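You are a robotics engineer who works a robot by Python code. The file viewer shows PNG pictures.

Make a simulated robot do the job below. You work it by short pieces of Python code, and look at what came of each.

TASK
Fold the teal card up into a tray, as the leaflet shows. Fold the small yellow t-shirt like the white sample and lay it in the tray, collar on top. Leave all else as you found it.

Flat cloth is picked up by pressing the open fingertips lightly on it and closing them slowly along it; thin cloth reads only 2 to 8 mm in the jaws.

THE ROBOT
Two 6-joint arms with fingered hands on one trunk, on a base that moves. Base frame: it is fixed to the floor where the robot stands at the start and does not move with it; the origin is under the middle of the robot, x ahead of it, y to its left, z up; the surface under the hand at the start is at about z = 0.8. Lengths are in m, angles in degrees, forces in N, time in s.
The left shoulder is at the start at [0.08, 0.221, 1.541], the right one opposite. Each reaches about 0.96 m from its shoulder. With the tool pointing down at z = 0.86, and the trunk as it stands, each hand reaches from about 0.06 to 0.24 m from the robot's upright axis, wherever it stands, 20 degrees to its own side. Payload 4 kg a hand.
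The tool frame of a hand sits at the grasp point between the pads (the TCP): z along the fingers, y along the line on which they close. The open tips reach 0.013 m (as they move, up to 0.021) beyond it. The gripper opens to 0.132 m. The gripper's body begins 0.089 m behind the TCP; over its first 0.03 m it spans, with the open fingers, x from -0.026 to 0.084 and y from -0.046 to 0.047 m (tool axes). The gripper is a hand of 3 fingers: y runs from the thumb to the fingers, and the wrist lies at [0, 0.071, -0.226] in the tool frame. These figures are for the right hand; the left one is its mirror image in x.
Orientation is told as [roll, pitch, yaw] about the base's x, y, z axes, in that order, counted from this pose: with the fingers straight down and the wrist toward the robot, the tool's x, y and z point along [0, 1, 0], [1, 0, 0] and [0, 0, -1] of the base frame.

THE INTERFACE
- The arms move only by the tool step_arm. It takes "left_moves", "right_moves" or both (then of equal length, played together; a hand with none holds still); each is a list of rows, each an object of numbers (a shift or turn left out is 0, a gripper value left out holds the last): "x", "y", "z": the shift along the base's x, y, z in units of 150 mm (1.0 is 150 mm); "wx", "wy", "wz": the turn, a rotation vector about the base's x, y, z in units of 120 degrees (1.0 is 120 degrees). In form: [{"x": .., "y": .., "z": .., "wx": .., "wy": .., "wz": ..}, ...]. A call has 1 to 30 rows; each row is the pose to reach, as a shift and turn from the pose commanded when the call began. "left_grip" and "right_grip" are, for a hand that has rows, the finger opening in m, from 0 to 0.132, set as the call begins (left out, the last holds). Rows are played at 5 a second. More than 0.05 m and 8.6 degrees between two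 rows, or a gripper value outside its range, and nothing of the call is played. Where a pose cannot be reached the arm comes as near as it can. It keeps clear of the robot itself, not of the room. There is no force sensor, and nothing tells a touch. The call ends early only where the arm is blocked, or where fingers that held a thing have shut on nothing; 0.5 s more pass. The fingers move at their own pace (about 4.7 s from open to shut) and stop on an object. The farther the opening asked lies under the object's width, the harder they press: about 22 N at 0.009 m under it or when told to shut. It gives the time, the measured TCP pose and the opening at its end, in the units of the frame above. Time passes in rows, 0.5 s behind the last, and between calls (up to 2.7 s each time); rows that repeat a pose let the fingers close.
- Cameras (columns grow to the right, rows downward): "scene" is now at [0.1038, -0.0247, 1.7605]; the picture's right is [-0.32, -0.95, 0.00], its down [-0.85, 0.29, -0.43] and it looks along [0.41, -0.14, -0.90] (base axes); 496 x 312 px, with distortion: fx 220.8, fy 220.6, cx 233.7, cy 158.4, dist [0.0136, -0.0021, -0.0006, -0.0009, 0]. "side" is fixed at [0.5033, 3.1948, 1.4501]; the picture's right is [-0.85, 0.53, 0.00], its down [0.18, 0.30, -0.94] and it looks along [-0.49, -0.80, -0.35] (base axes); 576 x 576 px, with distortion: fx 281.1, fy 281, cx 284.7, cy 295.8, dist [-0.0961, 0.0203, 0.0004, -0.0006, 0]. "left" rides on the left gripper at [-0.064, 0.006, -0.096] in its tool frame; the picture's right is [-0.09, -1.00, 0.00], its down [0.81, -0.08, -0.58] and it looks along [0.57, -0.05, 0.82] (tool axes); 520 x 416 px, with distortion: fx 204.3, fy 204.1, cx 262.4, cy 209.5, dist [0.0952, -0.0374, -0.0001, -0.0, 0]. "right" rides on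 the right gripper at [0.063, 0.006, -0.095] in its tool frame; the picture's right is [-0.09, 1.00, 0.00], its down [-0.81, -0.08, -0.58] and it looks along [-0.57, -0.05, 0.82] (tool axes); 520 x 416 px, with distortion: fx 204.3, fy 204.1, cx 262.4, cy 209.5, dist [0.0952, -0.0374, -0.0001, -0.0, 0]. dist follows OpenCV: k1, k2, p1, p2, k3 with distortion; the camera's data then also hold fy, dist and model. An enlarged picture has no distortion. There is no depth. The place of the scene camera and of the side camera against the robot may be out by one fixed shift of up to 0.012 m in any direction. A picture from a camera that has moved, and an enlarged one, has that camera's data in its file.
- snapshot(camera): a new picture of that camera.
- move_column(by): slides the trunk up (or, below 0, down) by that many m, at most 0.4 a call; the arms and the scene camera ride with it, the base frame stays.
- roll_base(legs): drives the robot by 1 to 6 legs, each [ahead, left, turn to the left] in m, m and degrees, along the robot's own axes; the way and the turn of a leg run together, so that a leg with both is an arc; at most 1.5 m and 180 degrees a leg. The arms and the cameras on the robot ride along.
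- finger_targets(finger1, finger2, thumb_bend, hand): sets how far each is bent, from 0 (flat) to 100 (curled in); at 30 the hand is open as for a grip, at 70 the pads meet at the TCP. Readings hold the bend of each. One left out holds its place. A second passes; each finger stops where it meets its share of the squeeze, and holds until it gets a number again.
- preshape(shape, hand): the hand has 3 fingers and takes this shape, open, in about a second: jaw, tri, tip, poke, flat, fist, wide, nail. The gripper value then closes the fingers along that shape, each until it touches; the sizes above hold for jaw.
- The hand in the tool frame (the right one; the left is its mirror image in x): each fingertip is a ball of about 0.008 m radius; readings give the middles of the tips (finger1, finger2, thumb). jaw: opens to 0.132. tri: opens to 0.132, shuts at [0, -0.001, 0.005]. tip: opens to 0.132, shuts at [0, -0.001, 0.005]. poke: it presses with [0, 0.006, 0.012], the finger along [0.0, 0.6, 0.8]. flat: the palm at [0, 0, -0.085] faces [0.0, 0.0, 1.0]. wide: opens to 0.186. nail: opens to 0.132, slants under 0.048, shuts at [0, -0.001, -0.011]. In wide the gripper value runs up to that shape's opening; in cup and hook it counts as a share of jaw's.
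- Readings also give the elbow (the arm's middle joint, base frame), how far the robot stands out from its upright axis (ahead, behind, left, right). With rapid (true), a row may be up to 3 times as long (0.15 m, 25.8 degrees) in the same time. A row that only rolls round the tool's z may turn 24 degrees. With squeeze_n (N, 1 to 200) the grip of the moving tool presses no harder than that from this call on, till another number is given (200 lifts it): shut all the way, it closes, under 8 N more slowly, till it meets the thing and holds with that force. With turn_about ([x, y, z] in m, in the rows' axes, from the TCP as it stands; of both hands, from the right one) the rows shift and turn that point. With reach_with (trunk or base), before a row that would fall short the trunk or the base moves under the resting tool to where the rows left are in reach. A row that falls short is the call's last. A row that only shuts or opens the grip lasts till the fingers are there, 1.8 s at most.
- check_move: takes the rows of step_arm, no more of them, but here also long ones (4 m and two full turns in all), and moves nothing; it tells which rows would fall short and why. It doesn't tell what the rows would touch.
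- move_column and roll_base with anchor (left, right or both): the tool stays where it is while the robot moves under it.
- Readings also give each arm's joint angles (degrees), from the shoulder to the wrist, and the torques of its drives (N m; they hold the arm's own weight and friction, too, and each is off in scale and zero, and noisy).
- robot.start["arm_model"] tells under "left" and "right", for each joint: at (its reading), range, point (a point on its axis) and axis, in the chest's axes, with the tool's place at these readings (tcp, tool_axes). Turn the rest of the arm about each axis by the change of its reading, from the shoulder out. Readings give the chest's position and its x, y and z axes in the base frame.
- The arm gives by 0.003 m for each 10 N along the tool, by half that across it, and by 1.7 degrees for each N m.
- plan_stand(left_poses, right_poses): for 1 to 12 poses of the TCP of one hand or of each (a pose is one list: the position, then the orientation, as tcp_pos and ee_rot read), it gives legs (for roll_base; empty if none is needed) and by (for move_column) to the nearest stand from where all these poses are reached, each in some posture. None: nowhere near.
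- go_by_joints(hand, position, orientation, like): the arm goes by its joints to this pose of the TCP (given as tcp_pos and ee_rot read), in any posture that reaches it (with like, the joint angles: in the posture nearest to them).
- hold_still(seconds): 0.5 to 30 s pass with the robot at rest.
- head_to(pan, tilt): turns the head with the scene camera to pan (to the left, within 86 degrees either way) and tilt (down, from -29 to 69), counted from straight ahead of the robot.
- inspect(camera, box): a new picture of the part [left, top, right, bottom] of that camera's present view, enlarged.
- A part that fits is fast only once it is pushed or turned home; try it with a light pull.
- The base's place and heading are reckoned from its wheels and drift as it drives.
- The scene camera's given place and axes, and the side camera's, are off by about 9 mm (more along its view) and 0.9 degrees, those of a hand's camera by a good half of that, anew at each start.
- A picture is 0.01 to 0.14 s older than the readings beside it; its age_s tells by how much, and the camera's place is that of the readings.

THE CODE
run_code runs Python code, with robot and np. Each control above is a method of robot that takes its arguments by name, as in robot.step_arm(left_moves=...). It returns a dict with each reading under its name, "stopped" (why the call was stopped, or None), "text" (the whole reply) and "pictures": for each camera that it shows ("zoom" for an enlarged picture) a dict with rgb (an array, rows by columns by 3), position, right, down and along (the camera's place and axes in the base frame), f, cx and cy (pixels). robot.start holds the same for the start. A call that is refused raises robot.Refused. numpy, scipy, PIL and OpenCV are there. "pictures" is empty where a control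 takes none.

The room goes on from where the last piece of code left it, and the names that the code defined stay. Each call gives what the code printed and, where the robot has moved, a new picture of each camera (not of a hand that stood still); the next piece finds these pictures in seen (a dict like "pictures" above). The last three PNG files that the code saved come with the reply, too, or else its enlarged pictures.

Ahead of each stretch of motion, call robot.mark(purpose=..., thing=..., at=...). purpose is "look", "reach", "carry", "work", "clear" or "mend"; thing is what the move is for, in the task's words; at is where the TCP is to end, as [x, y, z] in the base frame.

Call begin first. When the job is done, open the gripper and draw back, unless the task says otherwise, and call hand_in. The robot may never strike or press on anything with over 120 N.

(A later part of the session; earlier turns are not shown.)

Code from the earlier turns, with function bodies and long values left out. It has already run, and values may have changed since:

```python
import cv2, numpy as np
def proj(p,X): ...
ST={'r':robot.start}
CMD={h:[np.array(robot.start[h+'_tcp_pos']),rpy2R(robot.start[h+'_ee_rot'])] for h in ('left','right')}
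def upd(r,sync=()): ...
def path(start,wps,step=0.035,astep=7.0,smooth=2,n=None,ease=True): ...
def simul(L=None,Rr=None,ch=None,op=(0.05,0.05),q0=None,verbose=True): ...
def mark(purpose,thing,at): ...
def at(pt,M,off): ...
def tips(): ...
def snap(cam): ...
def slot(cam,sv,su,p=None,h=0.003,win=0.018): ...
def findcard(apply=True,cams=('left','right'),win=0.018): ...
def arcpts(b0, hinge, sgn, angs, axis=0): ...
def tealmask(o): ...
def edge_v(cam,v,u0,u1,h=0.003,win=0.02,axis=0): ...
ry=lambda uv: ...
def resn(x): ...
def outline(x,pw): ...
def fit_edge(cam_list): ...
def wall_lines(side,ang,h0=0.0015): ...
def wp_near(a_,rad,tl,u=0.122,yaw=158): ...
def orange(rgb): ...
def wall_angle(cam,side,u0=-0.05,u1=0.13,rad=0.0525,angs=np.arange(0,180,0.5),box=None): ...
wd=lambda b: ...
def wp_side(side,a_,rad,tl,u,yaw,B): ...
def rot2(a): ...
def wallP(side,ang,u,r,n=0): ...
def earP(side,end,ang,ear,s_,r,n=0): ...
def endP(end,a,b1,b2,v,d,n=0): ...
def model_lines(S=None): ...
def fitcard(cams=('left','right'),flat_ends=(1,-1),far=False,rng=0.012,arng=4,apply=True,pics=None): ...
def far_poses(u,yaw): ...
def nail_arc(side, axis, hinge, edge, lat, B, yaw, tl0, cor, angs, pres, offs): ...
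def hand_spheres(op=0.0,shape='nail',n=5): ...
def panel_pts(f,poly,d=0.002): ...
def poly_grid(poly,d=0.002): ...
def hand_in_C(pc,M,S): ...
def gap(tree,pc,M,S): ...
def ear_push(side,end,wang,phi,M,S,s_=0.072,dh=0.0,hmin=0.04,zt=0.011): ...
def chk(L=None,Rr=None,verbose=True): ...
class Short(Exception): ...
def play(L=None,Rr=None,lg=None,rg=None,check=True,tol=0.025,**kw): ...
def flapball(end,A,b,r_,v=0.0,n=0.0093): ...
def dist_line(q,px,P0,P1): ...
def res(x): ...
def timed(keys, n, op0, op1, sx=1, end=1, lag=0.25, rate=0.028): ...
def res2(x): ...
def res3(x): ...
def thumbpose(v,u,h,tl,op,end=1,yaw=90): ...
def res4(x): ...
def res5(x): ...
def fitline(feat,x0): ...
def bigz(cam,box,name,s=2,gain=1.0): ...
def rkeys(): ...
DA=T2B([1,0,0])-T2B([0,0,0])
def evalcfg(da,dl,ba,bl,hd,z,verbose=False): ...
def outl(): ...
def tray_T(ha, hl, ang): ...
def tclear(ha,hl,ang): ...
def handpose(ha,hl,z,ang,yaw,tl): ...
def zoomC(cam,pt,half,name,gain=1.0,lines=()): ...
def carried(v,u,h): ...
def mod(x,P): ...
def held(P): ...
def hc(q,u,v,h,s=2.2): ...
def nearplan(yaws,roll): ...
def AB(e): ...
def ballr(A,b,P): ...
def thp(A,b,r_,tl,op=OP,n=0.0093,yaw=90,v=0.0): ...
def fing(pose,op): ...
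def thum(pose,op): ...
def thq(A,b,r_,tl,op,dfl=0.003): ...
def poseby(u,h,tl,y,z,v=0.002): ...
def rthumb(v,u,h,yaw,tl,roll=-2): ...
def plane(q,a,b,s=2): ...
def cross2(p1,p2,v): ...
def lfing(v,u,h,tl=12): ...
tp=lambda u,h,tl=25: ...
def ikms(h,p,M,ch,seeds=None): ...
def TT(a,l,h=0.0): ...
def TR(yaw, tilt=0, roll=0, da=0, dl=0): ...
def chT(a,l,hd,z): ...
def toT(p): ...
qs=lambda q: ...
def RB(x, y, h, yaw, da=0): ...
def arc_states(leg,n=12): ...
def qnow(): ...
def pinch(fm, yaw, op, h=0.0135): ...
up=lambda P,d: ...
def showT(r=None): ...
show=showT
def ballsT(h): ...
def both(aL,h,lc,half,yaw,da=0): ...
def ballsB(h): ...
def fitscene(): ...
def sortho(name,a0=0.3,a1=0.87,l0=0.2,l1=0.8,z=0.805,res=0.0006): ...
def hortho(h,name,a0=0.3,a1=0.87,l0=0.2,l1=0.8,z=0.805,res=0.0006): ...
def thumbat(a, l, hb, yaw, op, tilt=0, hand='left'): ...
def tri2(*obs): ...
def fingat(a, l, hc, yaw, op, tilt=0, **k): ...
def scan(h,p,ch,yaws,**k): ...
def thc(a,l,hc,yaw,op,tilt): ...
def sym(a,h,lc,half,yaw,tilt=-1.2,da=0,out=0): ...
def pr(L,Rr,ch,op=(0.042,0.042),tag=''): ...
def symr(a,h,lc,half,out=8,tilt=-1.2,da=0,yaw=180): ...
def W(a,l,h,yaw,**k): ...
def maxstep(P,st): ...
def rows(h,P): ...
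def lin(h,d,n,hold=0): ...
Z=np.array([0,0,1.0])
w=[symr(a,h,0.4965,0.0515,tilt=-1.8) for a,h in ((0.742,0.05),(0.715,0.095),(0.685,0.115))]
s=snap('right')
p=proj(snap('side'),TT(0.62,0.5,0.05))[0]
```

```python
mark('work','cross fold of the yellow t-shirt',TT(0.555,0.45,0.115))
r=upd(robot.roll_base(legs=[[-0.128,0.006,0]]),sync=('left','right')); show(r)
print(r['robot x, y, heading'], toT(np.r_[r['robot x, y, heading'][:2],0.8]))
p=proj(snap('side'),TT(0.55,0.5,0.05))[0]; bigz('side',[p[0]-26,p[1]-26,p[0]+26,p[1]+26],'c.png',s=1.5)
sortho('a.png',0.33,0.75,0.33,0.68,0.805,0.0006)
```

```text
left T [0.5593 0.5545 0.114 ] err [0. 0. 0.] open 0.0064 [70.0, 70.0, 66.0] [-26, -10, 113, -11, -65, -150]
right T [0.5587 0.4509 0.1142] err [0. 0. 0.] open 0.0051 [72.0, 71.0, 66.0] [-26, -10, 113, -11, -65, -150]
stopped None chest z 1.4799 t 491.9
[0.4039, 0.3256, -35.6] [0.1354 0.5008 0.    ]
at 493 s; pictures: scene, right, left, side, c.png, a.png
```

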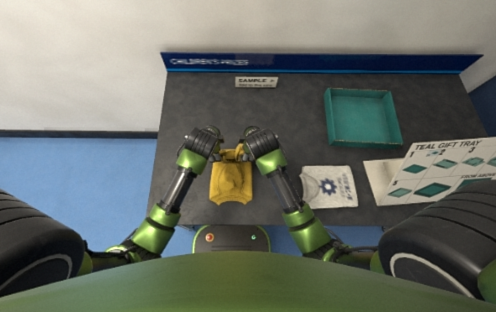

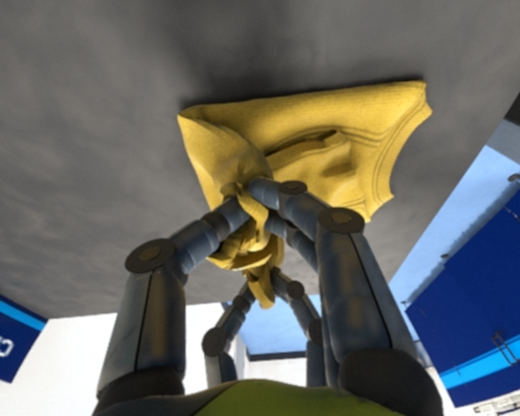

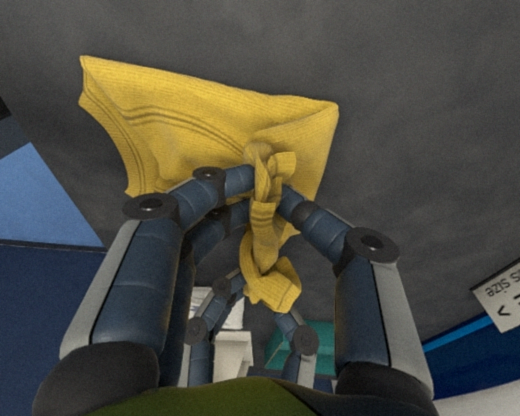

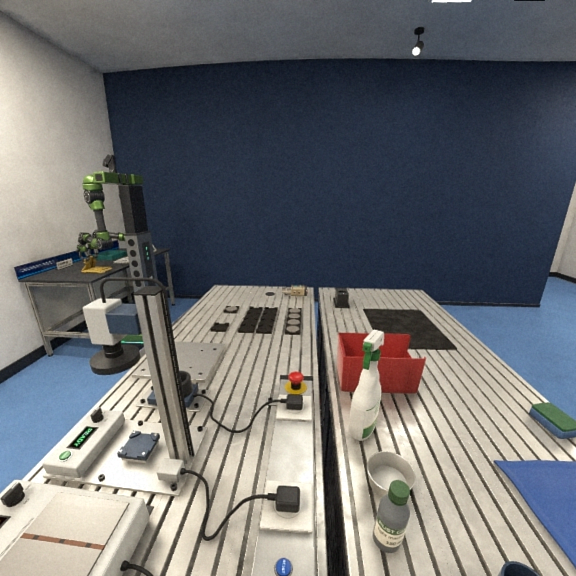

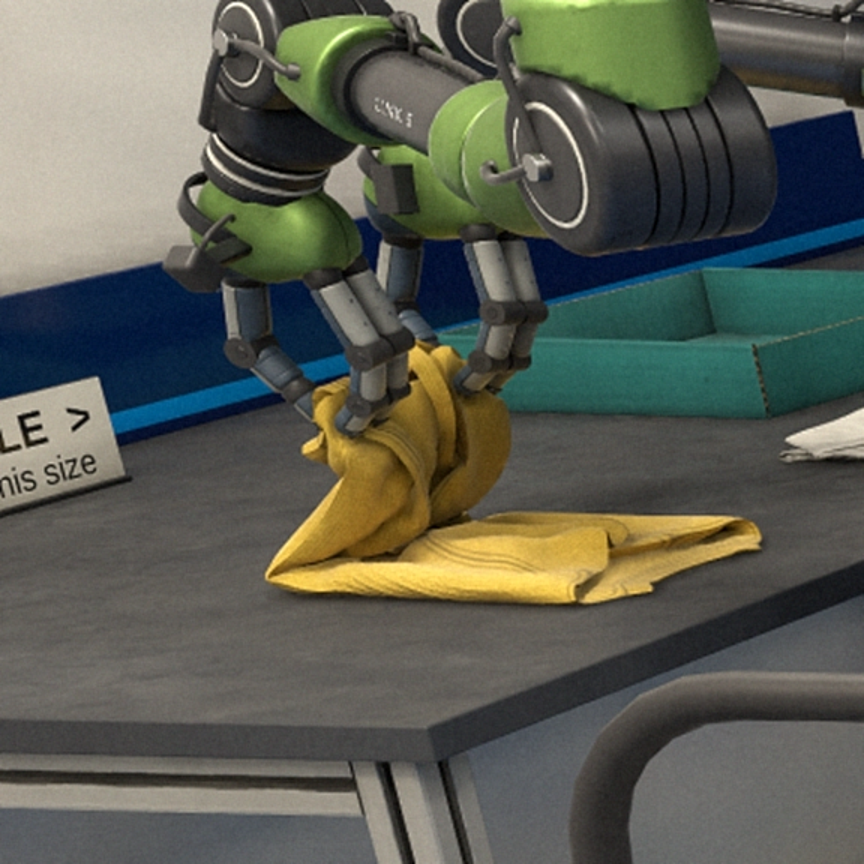

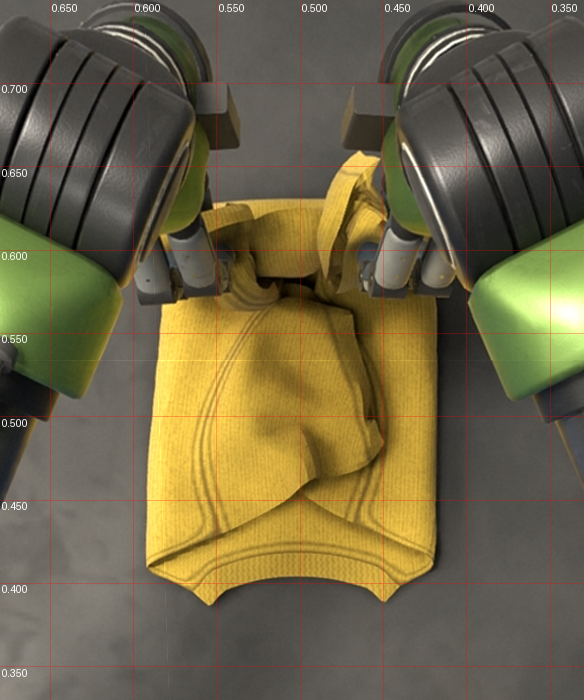

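```python
hortho('left','a.png',0.36,0.68,0.39,0.63,0.806,0.0004)
hortho('right','b.png',0.36,0.68,0.39,0.63,0.806,0.0004)
```

```text
at 493 s; pictures: a.png, b.png
```

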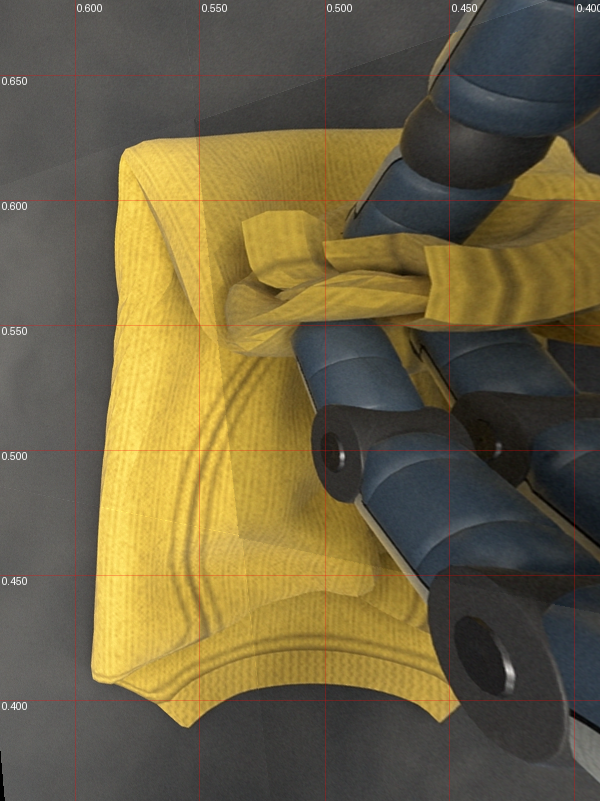

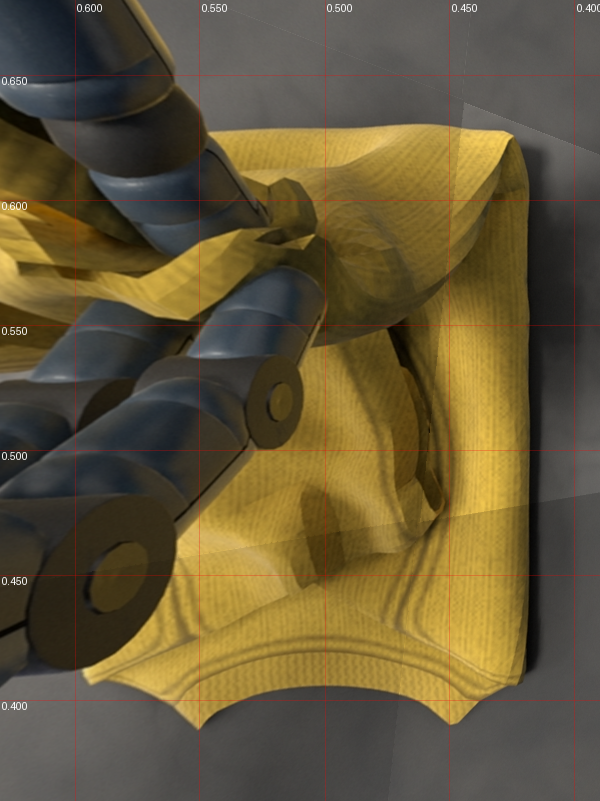

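```python
w=[symr(a,h,0.504,0.0525,tilt=-1.8) for a,h in ((0.535,0.118),(0.505,0.098),(0.48,0.062))]
mark('work','cross fold of the yellow t-shirt',w[-1][1][0])
play(path(CMD['left'],[x[0] for x in w],step=0.016),path(CMD['right'],[x[1] for x in w],step=0.016))
p=proj(snap('side'),TT(0.52,0.5,0.05))[0]; bigz('side',[p[0]-24,p[1]-24,p[0]+24,p[1]+24],'c.png',s=1.5)
hortho('left','a.png',0.34,0.66,0.39,0.63,0.806,0.0004)
hortho('right','b.png',0.34,0.66,0.39,0.63,0.806,0.0004)
```

```text
left T [0.4788 0.5561 0.0628] err [-1.2 -0.4  0.8] open 0.0064 [70.0, 70.0, 66.0] [-34, -21, 113, -18, -56, -138]
right T [0.4789 0.4518 0.0625] err [-1.1  0.3  0.5] open 0.0051 [72.0, 71.0, 66.0] [-35, -21, 113, -18, -57, -137]
stopped None chest z 1.48 t 495.4
at 501 s; pictures: scene, right, left, side, c.png, a.png, b.png
```

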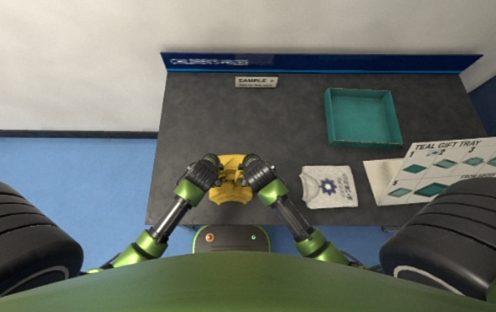

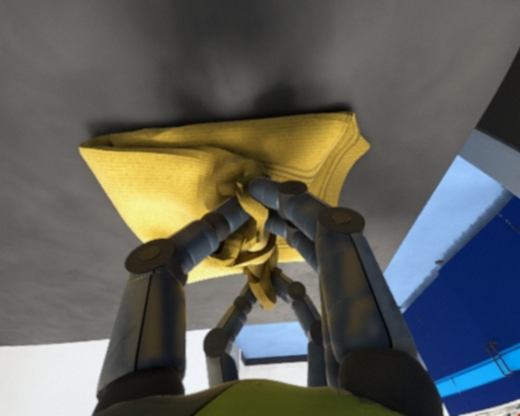

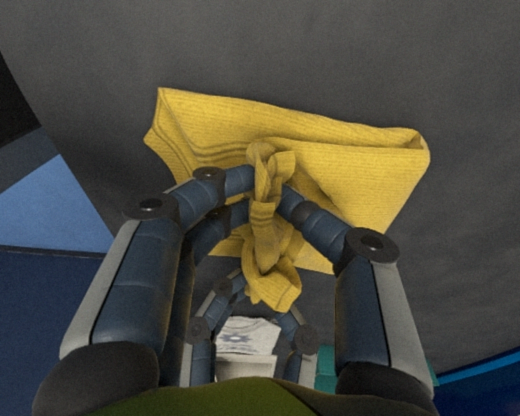

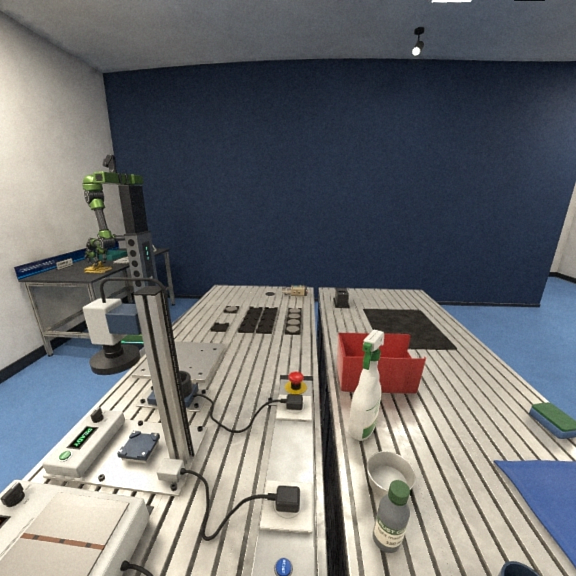

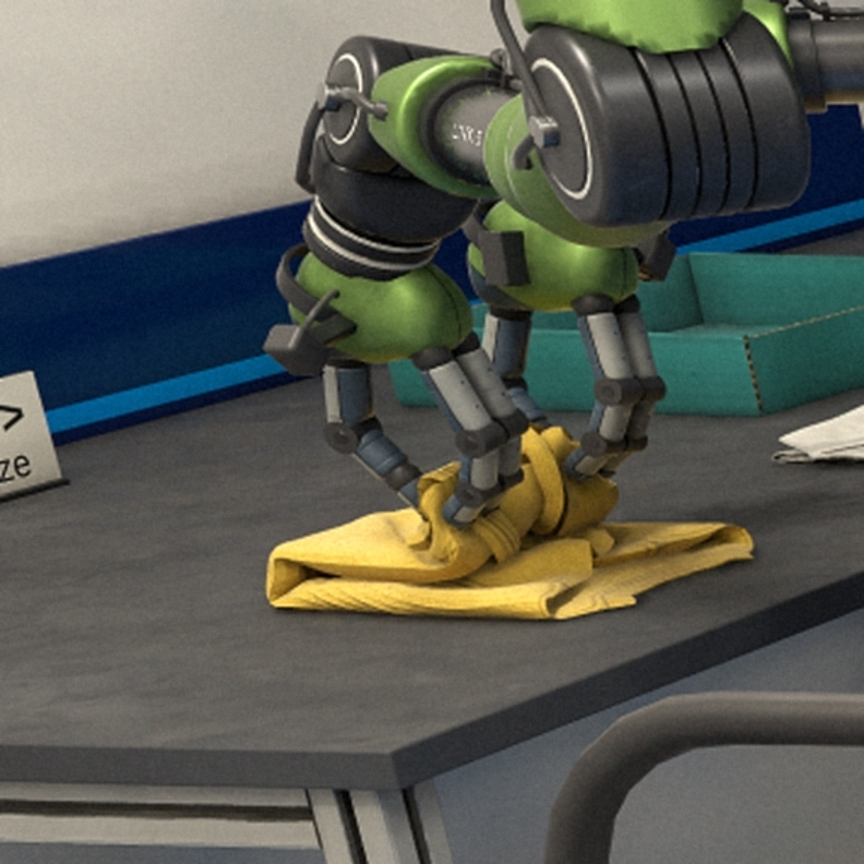

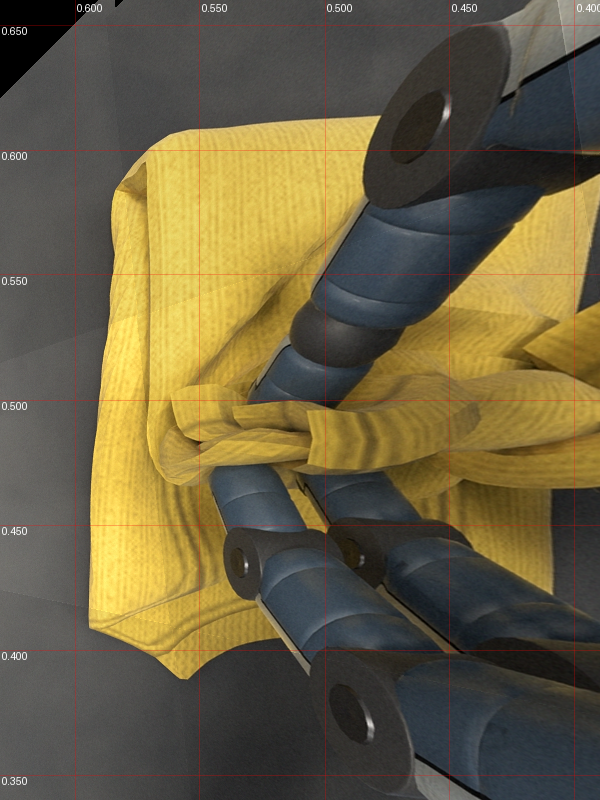

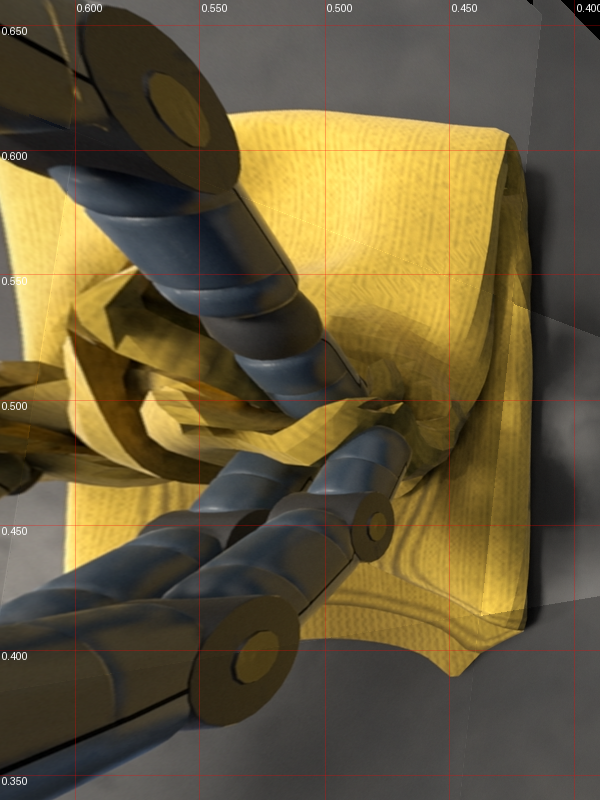

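```python
w=symr(0.488,0.047,0.504,0.0525,tilt=-1.8)
fw=[symr(a,h,0.504,0.0525,tilt=-1.8) for a,h in ((0.463,0.047),(0.40,0.043),(0.37,0.048),(0.37,0.10))]
print(robot.check_move(left_moves=rows('left',[w[0]]+[e[0] for e in fw]),right_moves=rows('right',[w[1]]+[e[1] for e in fw]))['text'])
mark('work','cross fold of the yellow t-shirt',w[1][0])
play(path(CMD['left'],[w[0]],n=3),path(CMD['right'],[w[1]],n=3))
mark('clear','hem of the yellow t-shirt',fw[0][1][0])
play(lin('left',-0.025*DA,12),lin('right',-0.025*DA,12),0.08,0.08)
p=proj(snap('side'),TT(0.50,0.5,0.04))[0]; bigz('side',[p[0]-22,p[1]-22,p[0]+22,p[1]+22],'c.png',s=1.6)
bigz('left',[110,60,450,320],'a.png',s=1.0,gain=1.3)
bigz('right',[70,60,410,320],'b.png',s=1.0,gain=1.0)
```

```text
every row is in reach
left fingertips at the last pose, as now bent (base frame): [[0.625, 0.248, 0.895], [0.613, 0.228, 0.897], [0.637, 0.225, 0.896]]
right fingertips at the last pose, as now bent (base frame): [[0.556, 0.141, 0.895], [0.567, 0.163, 0.897], [0.575, 0.142, 0.897]]
left T [0.4867 0.5566 0.0481] err [-1.3  0.1  1.1] open 0.0064 [70.0, 70.0, 66.0] [-33, -20, 110, -17, -54, -139]
right T [0.4871 0.4521 0.0479] err [-0.9  0.6  0.9] open 0.0051 [72.0, 71.0, 66.0] [-34, -20, 109, -18, -54, -138]
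stopped None chest z 1.48 t 501.8
left T [0.4617 0.5567 0.0477] err [-1.3  0.2  0.7] open 0.08 [46.0, 46.0, 46.0] [-36, -23, 112, -20, -54, -134]
right T [0.4621 0.4519 0.0473] err [-0.9  0.4  0.3] open 0.08 [46.0, 45.0, 46.0] [-37, -23, 111, -21, -55, -133]
stopped None chest z 1.48 t 505.2
at 506 s; pictures: scene, right, left, side, c.png, a.png, b.png
```

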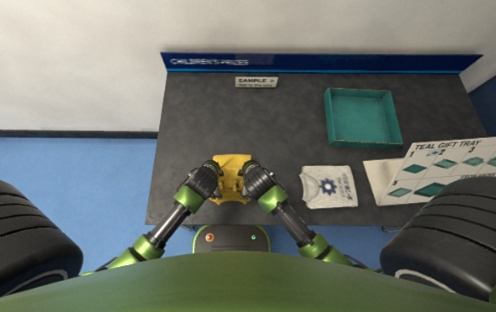

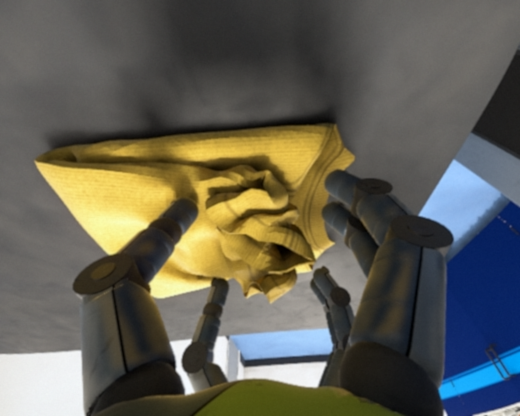

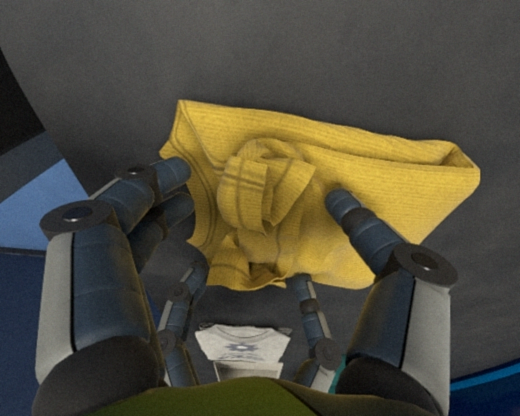

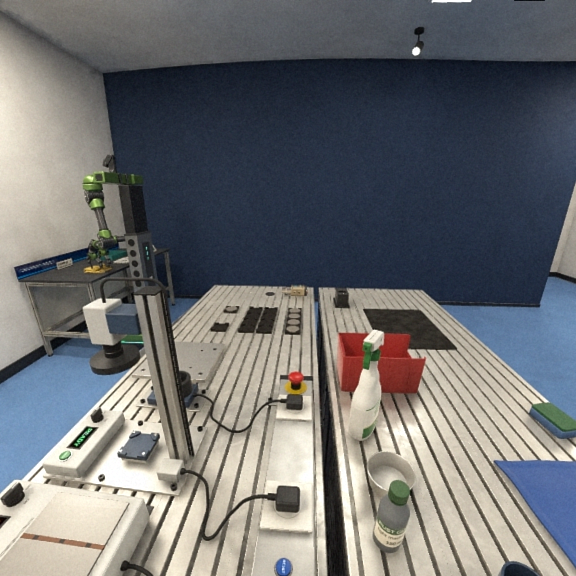

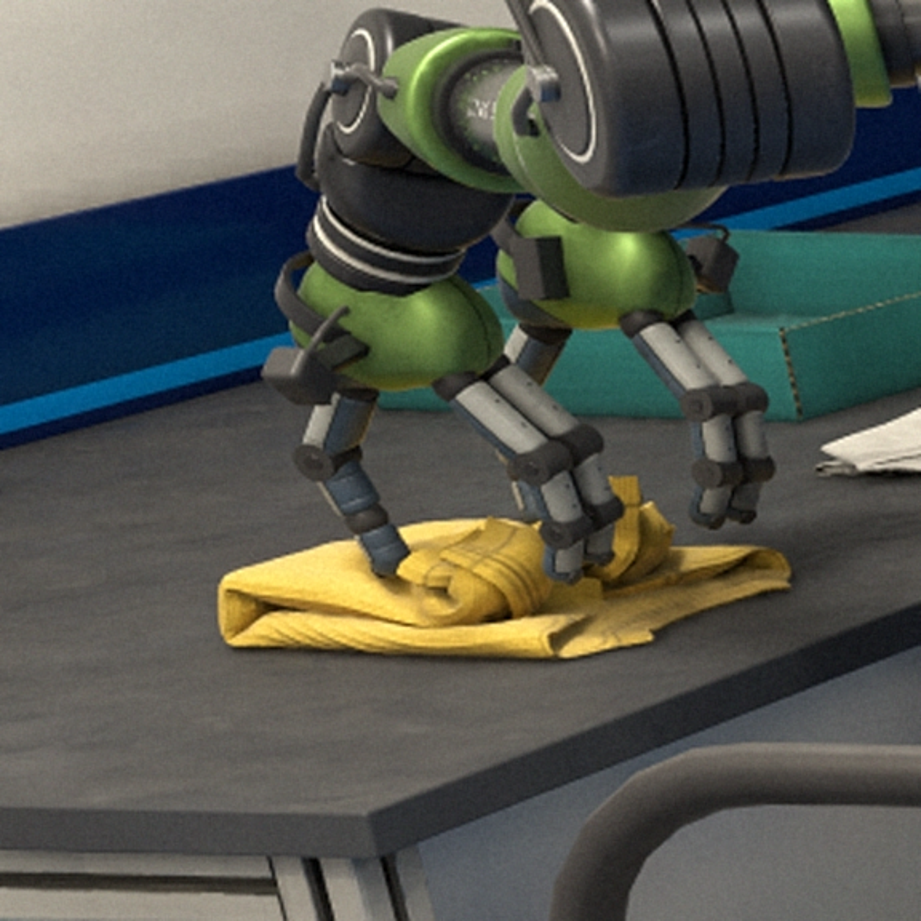

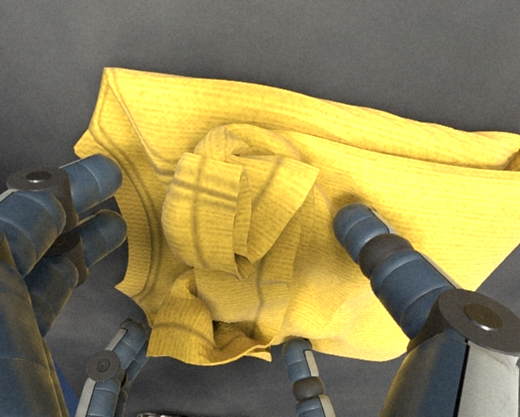

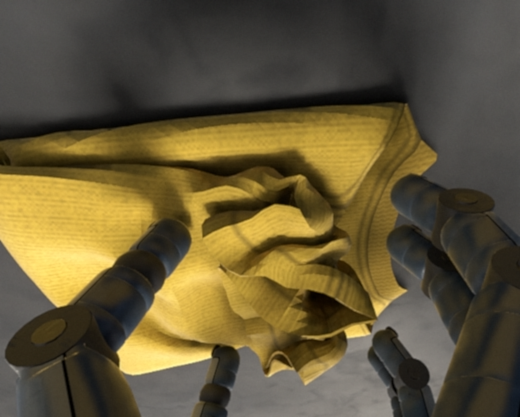

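```python
for h in ('left','right'): print(h,ballsT(h))
p=proj(snap('side'),TT(0.48,0.54,0.035))[0]; bigz('side',[p[0]-10,p[1]-10,p[0]+10,p[1]+10],'c.png',s=1.3)
hortho('left','a.png',0.38,0.56,0.42,0.62,0.842,0.0003)
sortho('b.png',0.36,0.62,0.38,0.63,0.84,0.0004)
```

```text
left [[0.4138 0.5679 0.0422]
 [0.4141 0.5441 0.0451]
 [0.5112 0.5562 0.0426]]
right [[0.4148 0.4402 0.0421]
 [0.4138 0.4649 0.0452]
 [0.5114 0.4519 0.042 ]]
at 506 s; pictures: c.png, a.png, b.png
```

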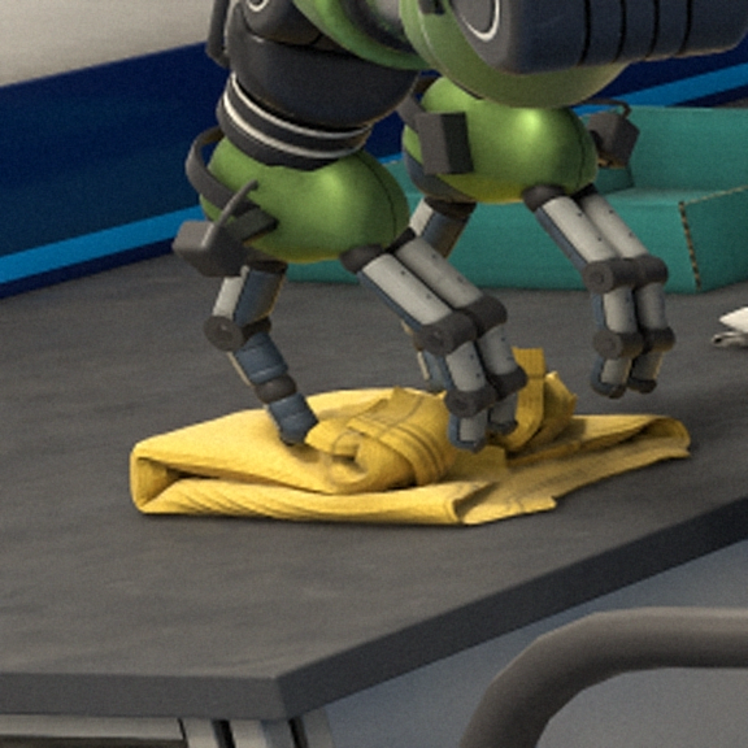

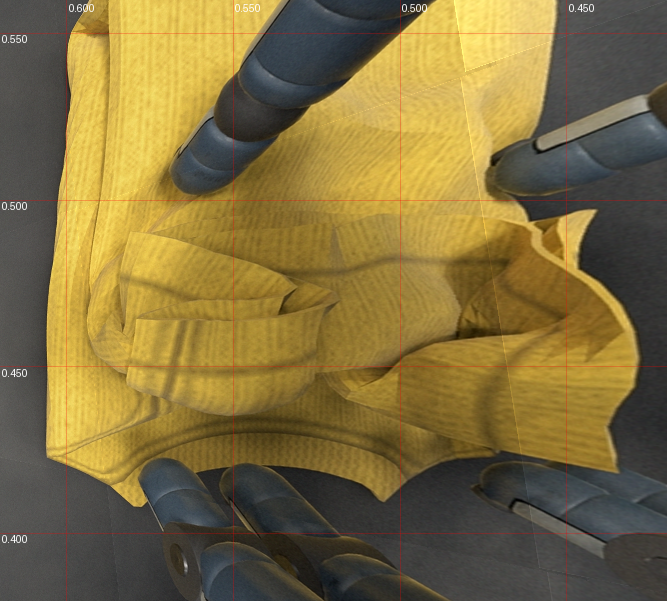

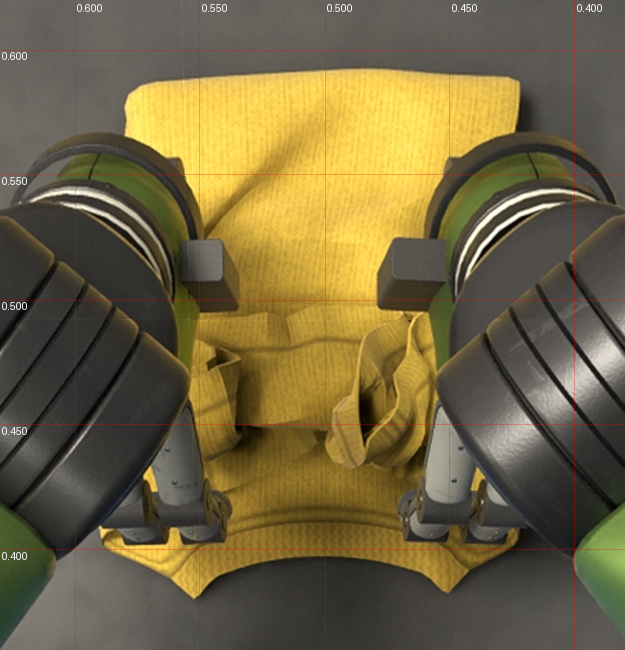

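```python
def fing2(a,hc,lc,half,op,tilt,out=8,da=0):
    o=[]
    for s in (1,-1):
        M=TR(180,tilt=tilt,dl=s*out,da=da); o.append(at(TT(a,lc+s*half,hc),M,np.array([0,op/2+0.008,0.0053])))
    return o
g=fing2(0.548,0.056,0.502,0.0525,0.06,-8)
w=[symr(0.466,0.088,0.504,0.0525,tilt=-2),symr(0.51,0.102,0.503,0.0525,tilt=-4),symr(0.572,0.088,0.502,0.0525,tilt=-7),g]
L=path(CMD['left'],[x[0] for x in w],step=0.025); Rr=path(CMD['right'],[x[1] for x in w],step=0.025)
simul(L,Rr,op=(0.07,0.07))
mark('reach','fold end of the yellow t-shirt',g[1][0])
play(L,Rr,0.06,0.06)
for h in ('left','right'): print(h,ballsT(h))
p=proj(snap('side'),TT(0.52,0.5,0.04))[0]; bigz('side',[p[0]-22,p[1]-22,p[0]+22,p[1]+22],'c.png',s=1.6)
sortho('a.png',0.36,0.66,0.38,0.63,0.805,0.0004)
hortho('left','b.png',0.36,0.66,0.39,0.63,0.815,0.0004)
```

```text
n 9 bad [] {'l-leaf': (0.607, 'wrist', 4), 'l-board': (0.399, 't', 8), 'r-leaf': (0.4, 'elb', 8), 'r-board': (0.399, 't', 8), 'arms': (0.047, 'wrist/wrist', 0)} maxjump {'left': 4, 'right': 4} end q {'left': array([ -22.,   -3.,   96.,   -6.,  -61., -154.]), 'right': array([ -22.,   -3.,   96.,   -6.,  -61., -154.])}
left T [0.5853 0.5547 0.057 ] err [-1.   0.2  1. ] open 0.0598 [52.0, 52.0, 52.0] [-22, -4, 98, -6, -61, -154]
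right T [0.5859 0.4499 0.0563] err [-0.4  0.4  0.3] open 0.0602 [52.0, 52.0, 52.0] [-22, -4, 97, -6, -61, -154]
stopped None chest z 1.48 t 508.6
left [[0.5468 0.5665 0.0554]
 [0.5473 0.5422 0.0592]
 [0.6228 0.5533 0.0473]]
right [[0.5471 0.4379 0.055 ]
 [0.5482 0.4619 0.0569]
 [0.6242 0.4511 0.0473]]
at 509 s; pictures: scene, right, left, side, c.png, a.png, b.png
```

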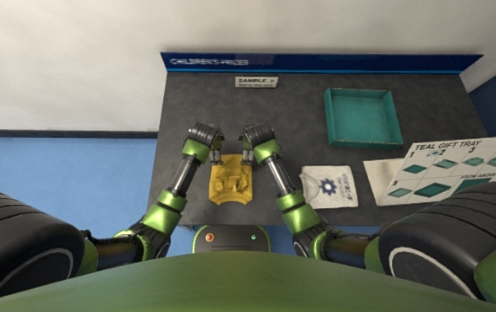

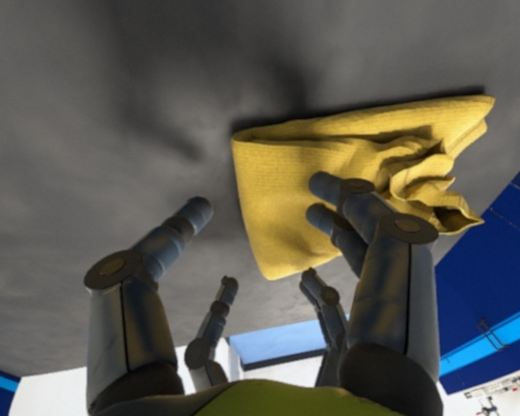

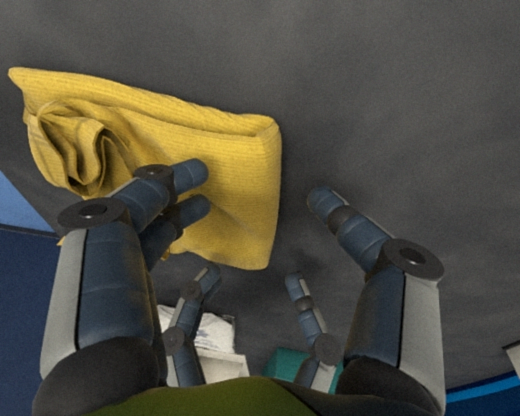

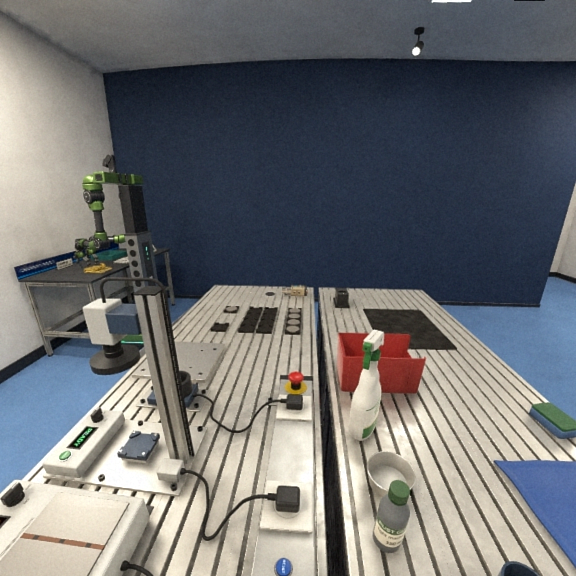

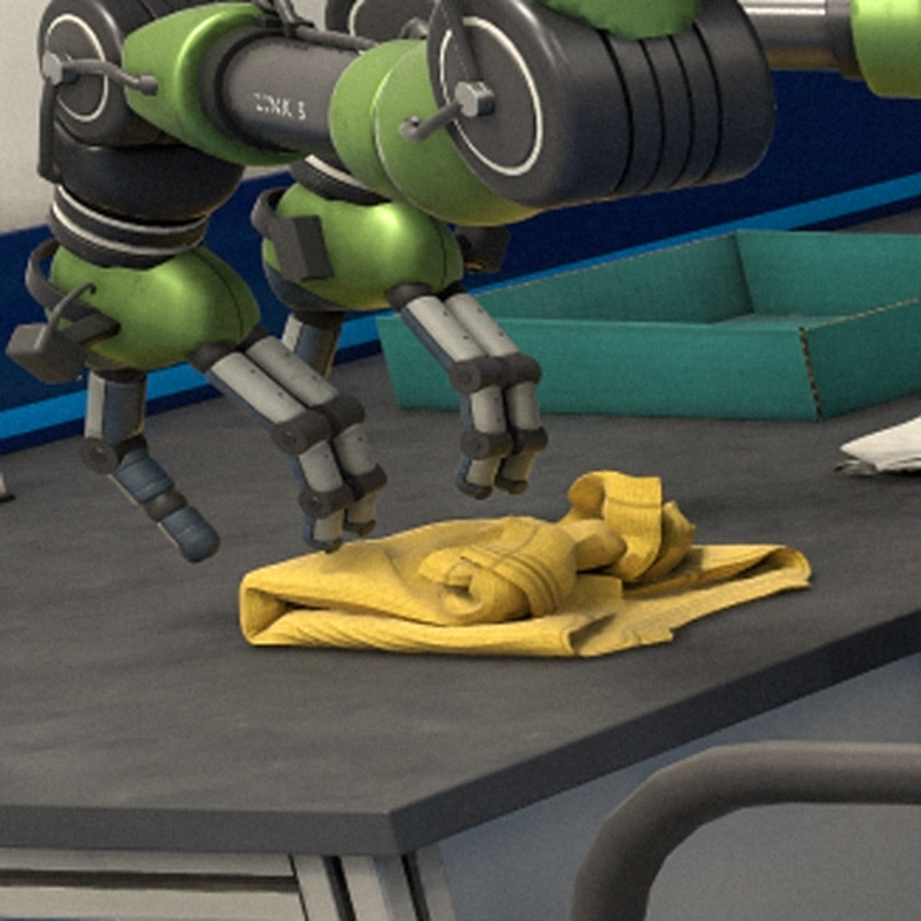

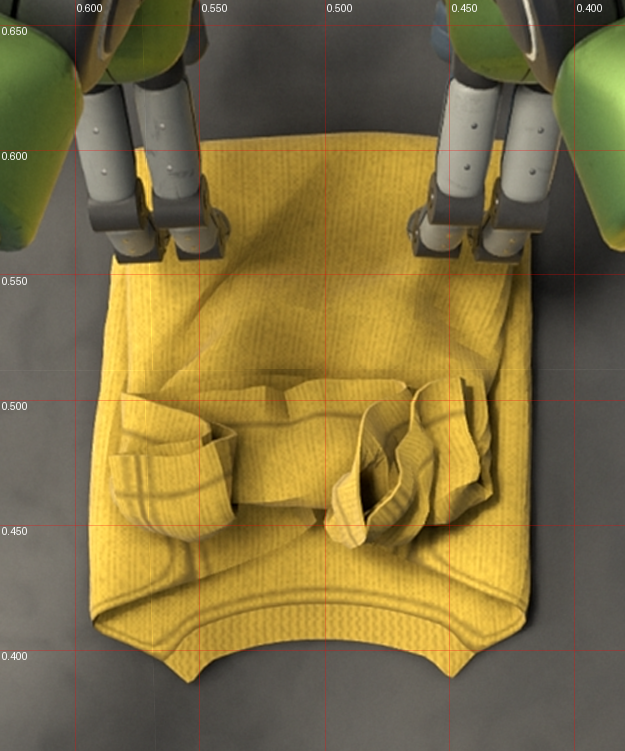

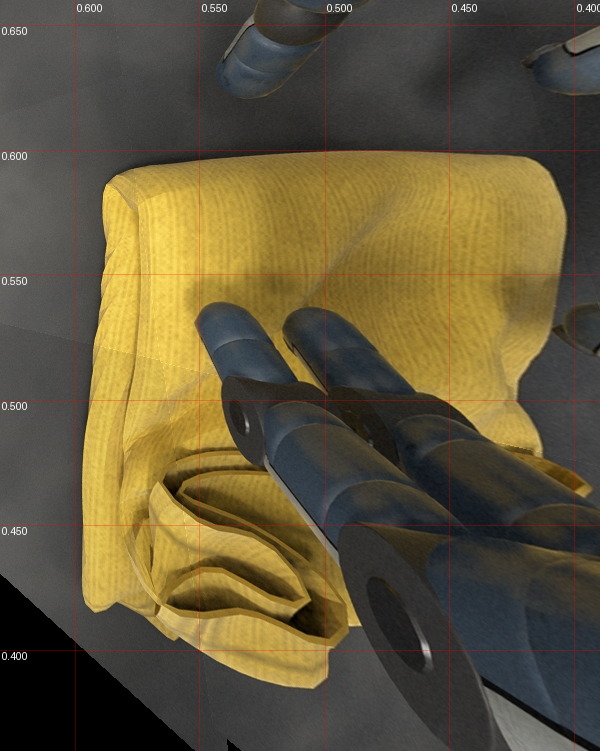

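```python
w=[fing2(0.548,0.034,0.502,0.0525,0.06,-8),fing2(0.553,0.028,0.502,0.0525,0.06,-8),fing2(0.576,0.0255,0.502,0.0525,0.06,-8)]
L=path(CMD['left'],[x[0] for x in w],step=0.008,smooth=1); Rr=path(CMD['right'],[x[1] for x in w],step=0.008,smooth=1)
mark('work','cross fold of the yellow t-shirt',w[-1][1][0])
play(L,Rr)
for h in ('left','right'): print(h,ballsT(h))
p=proj(snap('side'),TT(0.54,0.5,0.04))[0]; bigz('side',[p[0]-22,p[1]-22,p[0]+22,p[1]+22],'c.png',s=1.6)
sortho('a.png',0.36,0.66,0.38,0.63,0.805,0.0004)
hortho('left','b.png',0.46,0.70,0.39,0.63,0.815,0.0004)
```

```text
left T [0.613  0.5549 0.0263] err [-1.4  0.4  0.8] open 0.0602 [51.0, 52.0, 52.0] [-21, 1, 88, -5, -56, -155]
right T [0.6139 0.4505 0.0255] err [-0.5  0.9  0. ] open 0.0602 [52.0, 52.0, 52.0] [-21, 1, 88, -6, -56, -155]
stopped None chest z 1.48 t 510.7
left [[0.5744 0.5667 0.0247]
 [0.5749 0.5424 0.0285]
 [0.6504 0.5535 0.0166]]
right [[0.575  0.4385 0.0242]
 [0.5761 0.4624 0.0261]
 [0.6521 0.4516 0.0165]]
at 511 s; pictures: scene, right, left, side, c.png, a.png, b.png
```

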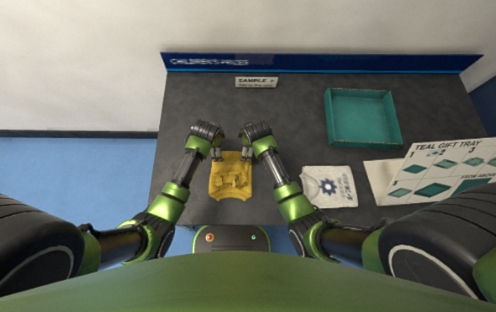

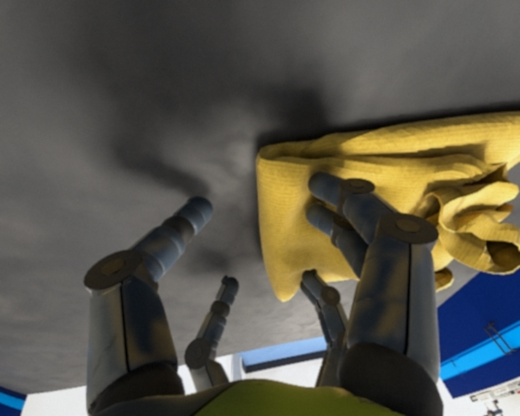

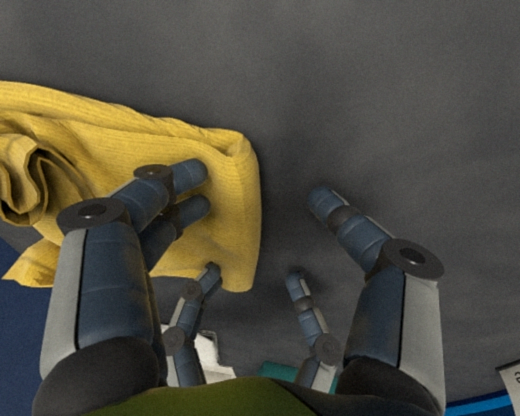

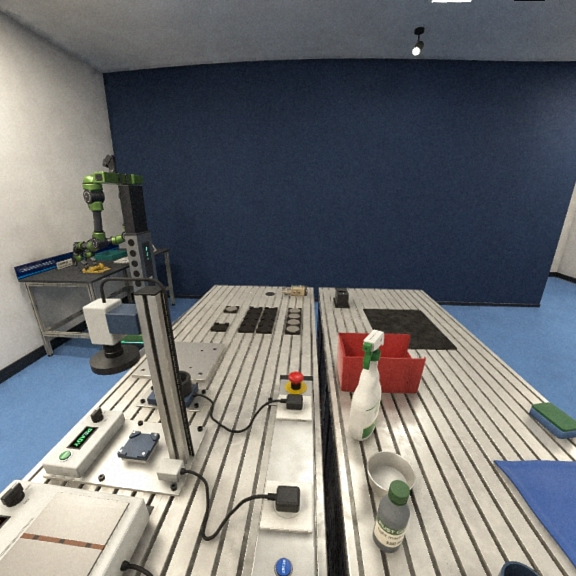

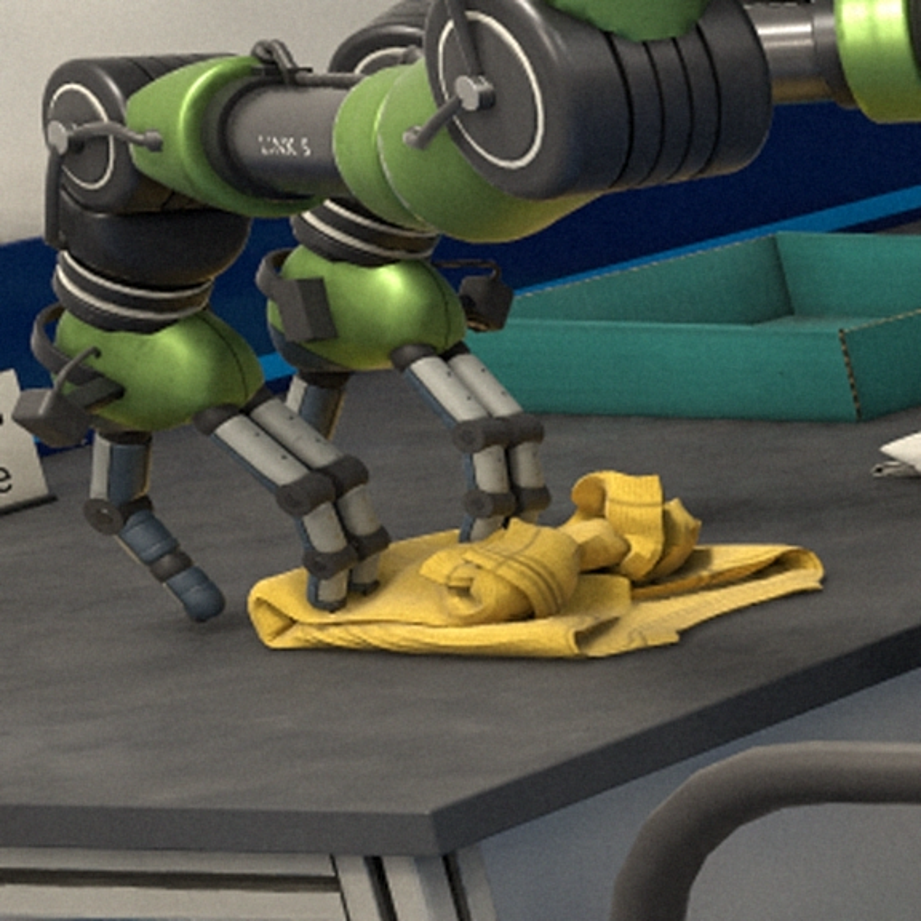

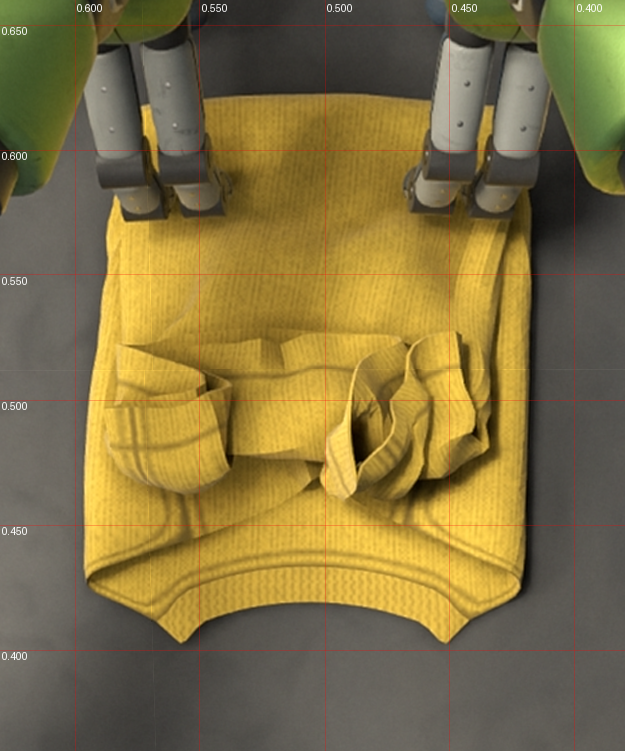

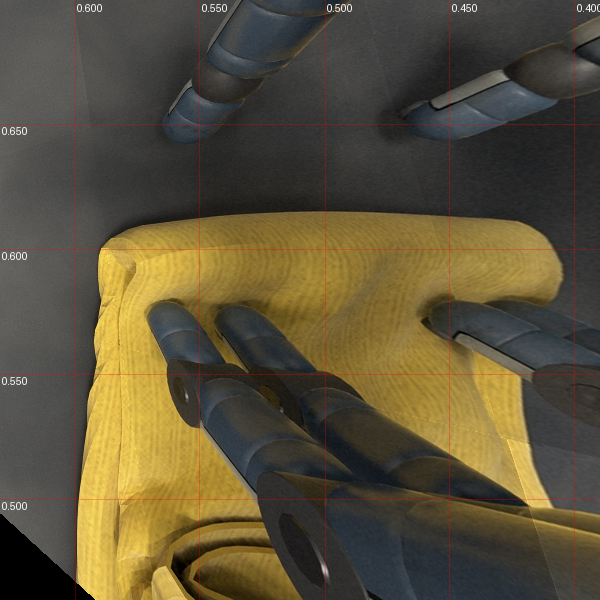

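```python
ops=[0.056,0.049,0.042,0.035,0.028,0.021,0.016,0.014,0.014,0.014,0.014]
hcs=[0.0225,0.0205,0.020,0.020,0.020,0.020,0.020,0.020,0.020,0.020,0.020]
tl=[-8.3,-8.8,-9.5,-10.5,-11.5,-12.5,-13.5,-14,-14,-14,-14]
w=[fing2(0.576,hc,0.503,0.0525,op,t) for op,hc,t in zip(ops,hcs,tl)]
mark('reach','fold end of the yellow t-shirt',w[-1][1][0])
play([x[0] for x in w],[x[1] for x in w],0.0,0.0)
for h in ('left','right'): print(h,ballsT(h))
p=proj(snap('side'),TT(0.54,0.5,0.04))[0]; bigz('side',[p[0]-22,p[1]-22,p[0]+22,p[1]+22],'c.png',s=1.6)
bigz('left',[150,90,380,280],'a.png',s=1.3,gain=1.3)
bigz('right',[140,90,370,280],'b.png',s=1.3,gain=1.0)
```

```text
left T [0.5905 0.5555 0.0225] err [-1.4 -0.3  1. ] open 0.0019 [67.0, 69.0, 68.0] [-20, 1, 87, -2, -61, -157]
right T [0.5912 0.4513 0.0229] err [-0.7  1.   1.4] open 0.0003 [68.0, 68.0, 69.0] [-21, 1, 87, -3, -61, -156]
stopped None chest z 1.48 t 513.8
left [[0.5763 0.5669 0.0177]
 [0.5802 0.543  0.0195]
 [0.6037 0.5546 0.0145]]
right [[0.5783 0.4396 0.0175]
 [0.5787 0.4634 0.0214]
 [0.6026 0.4525 0.0156]]
at 517 s; pictures: scene, right, left, side, c.png, a.png, b.png
```

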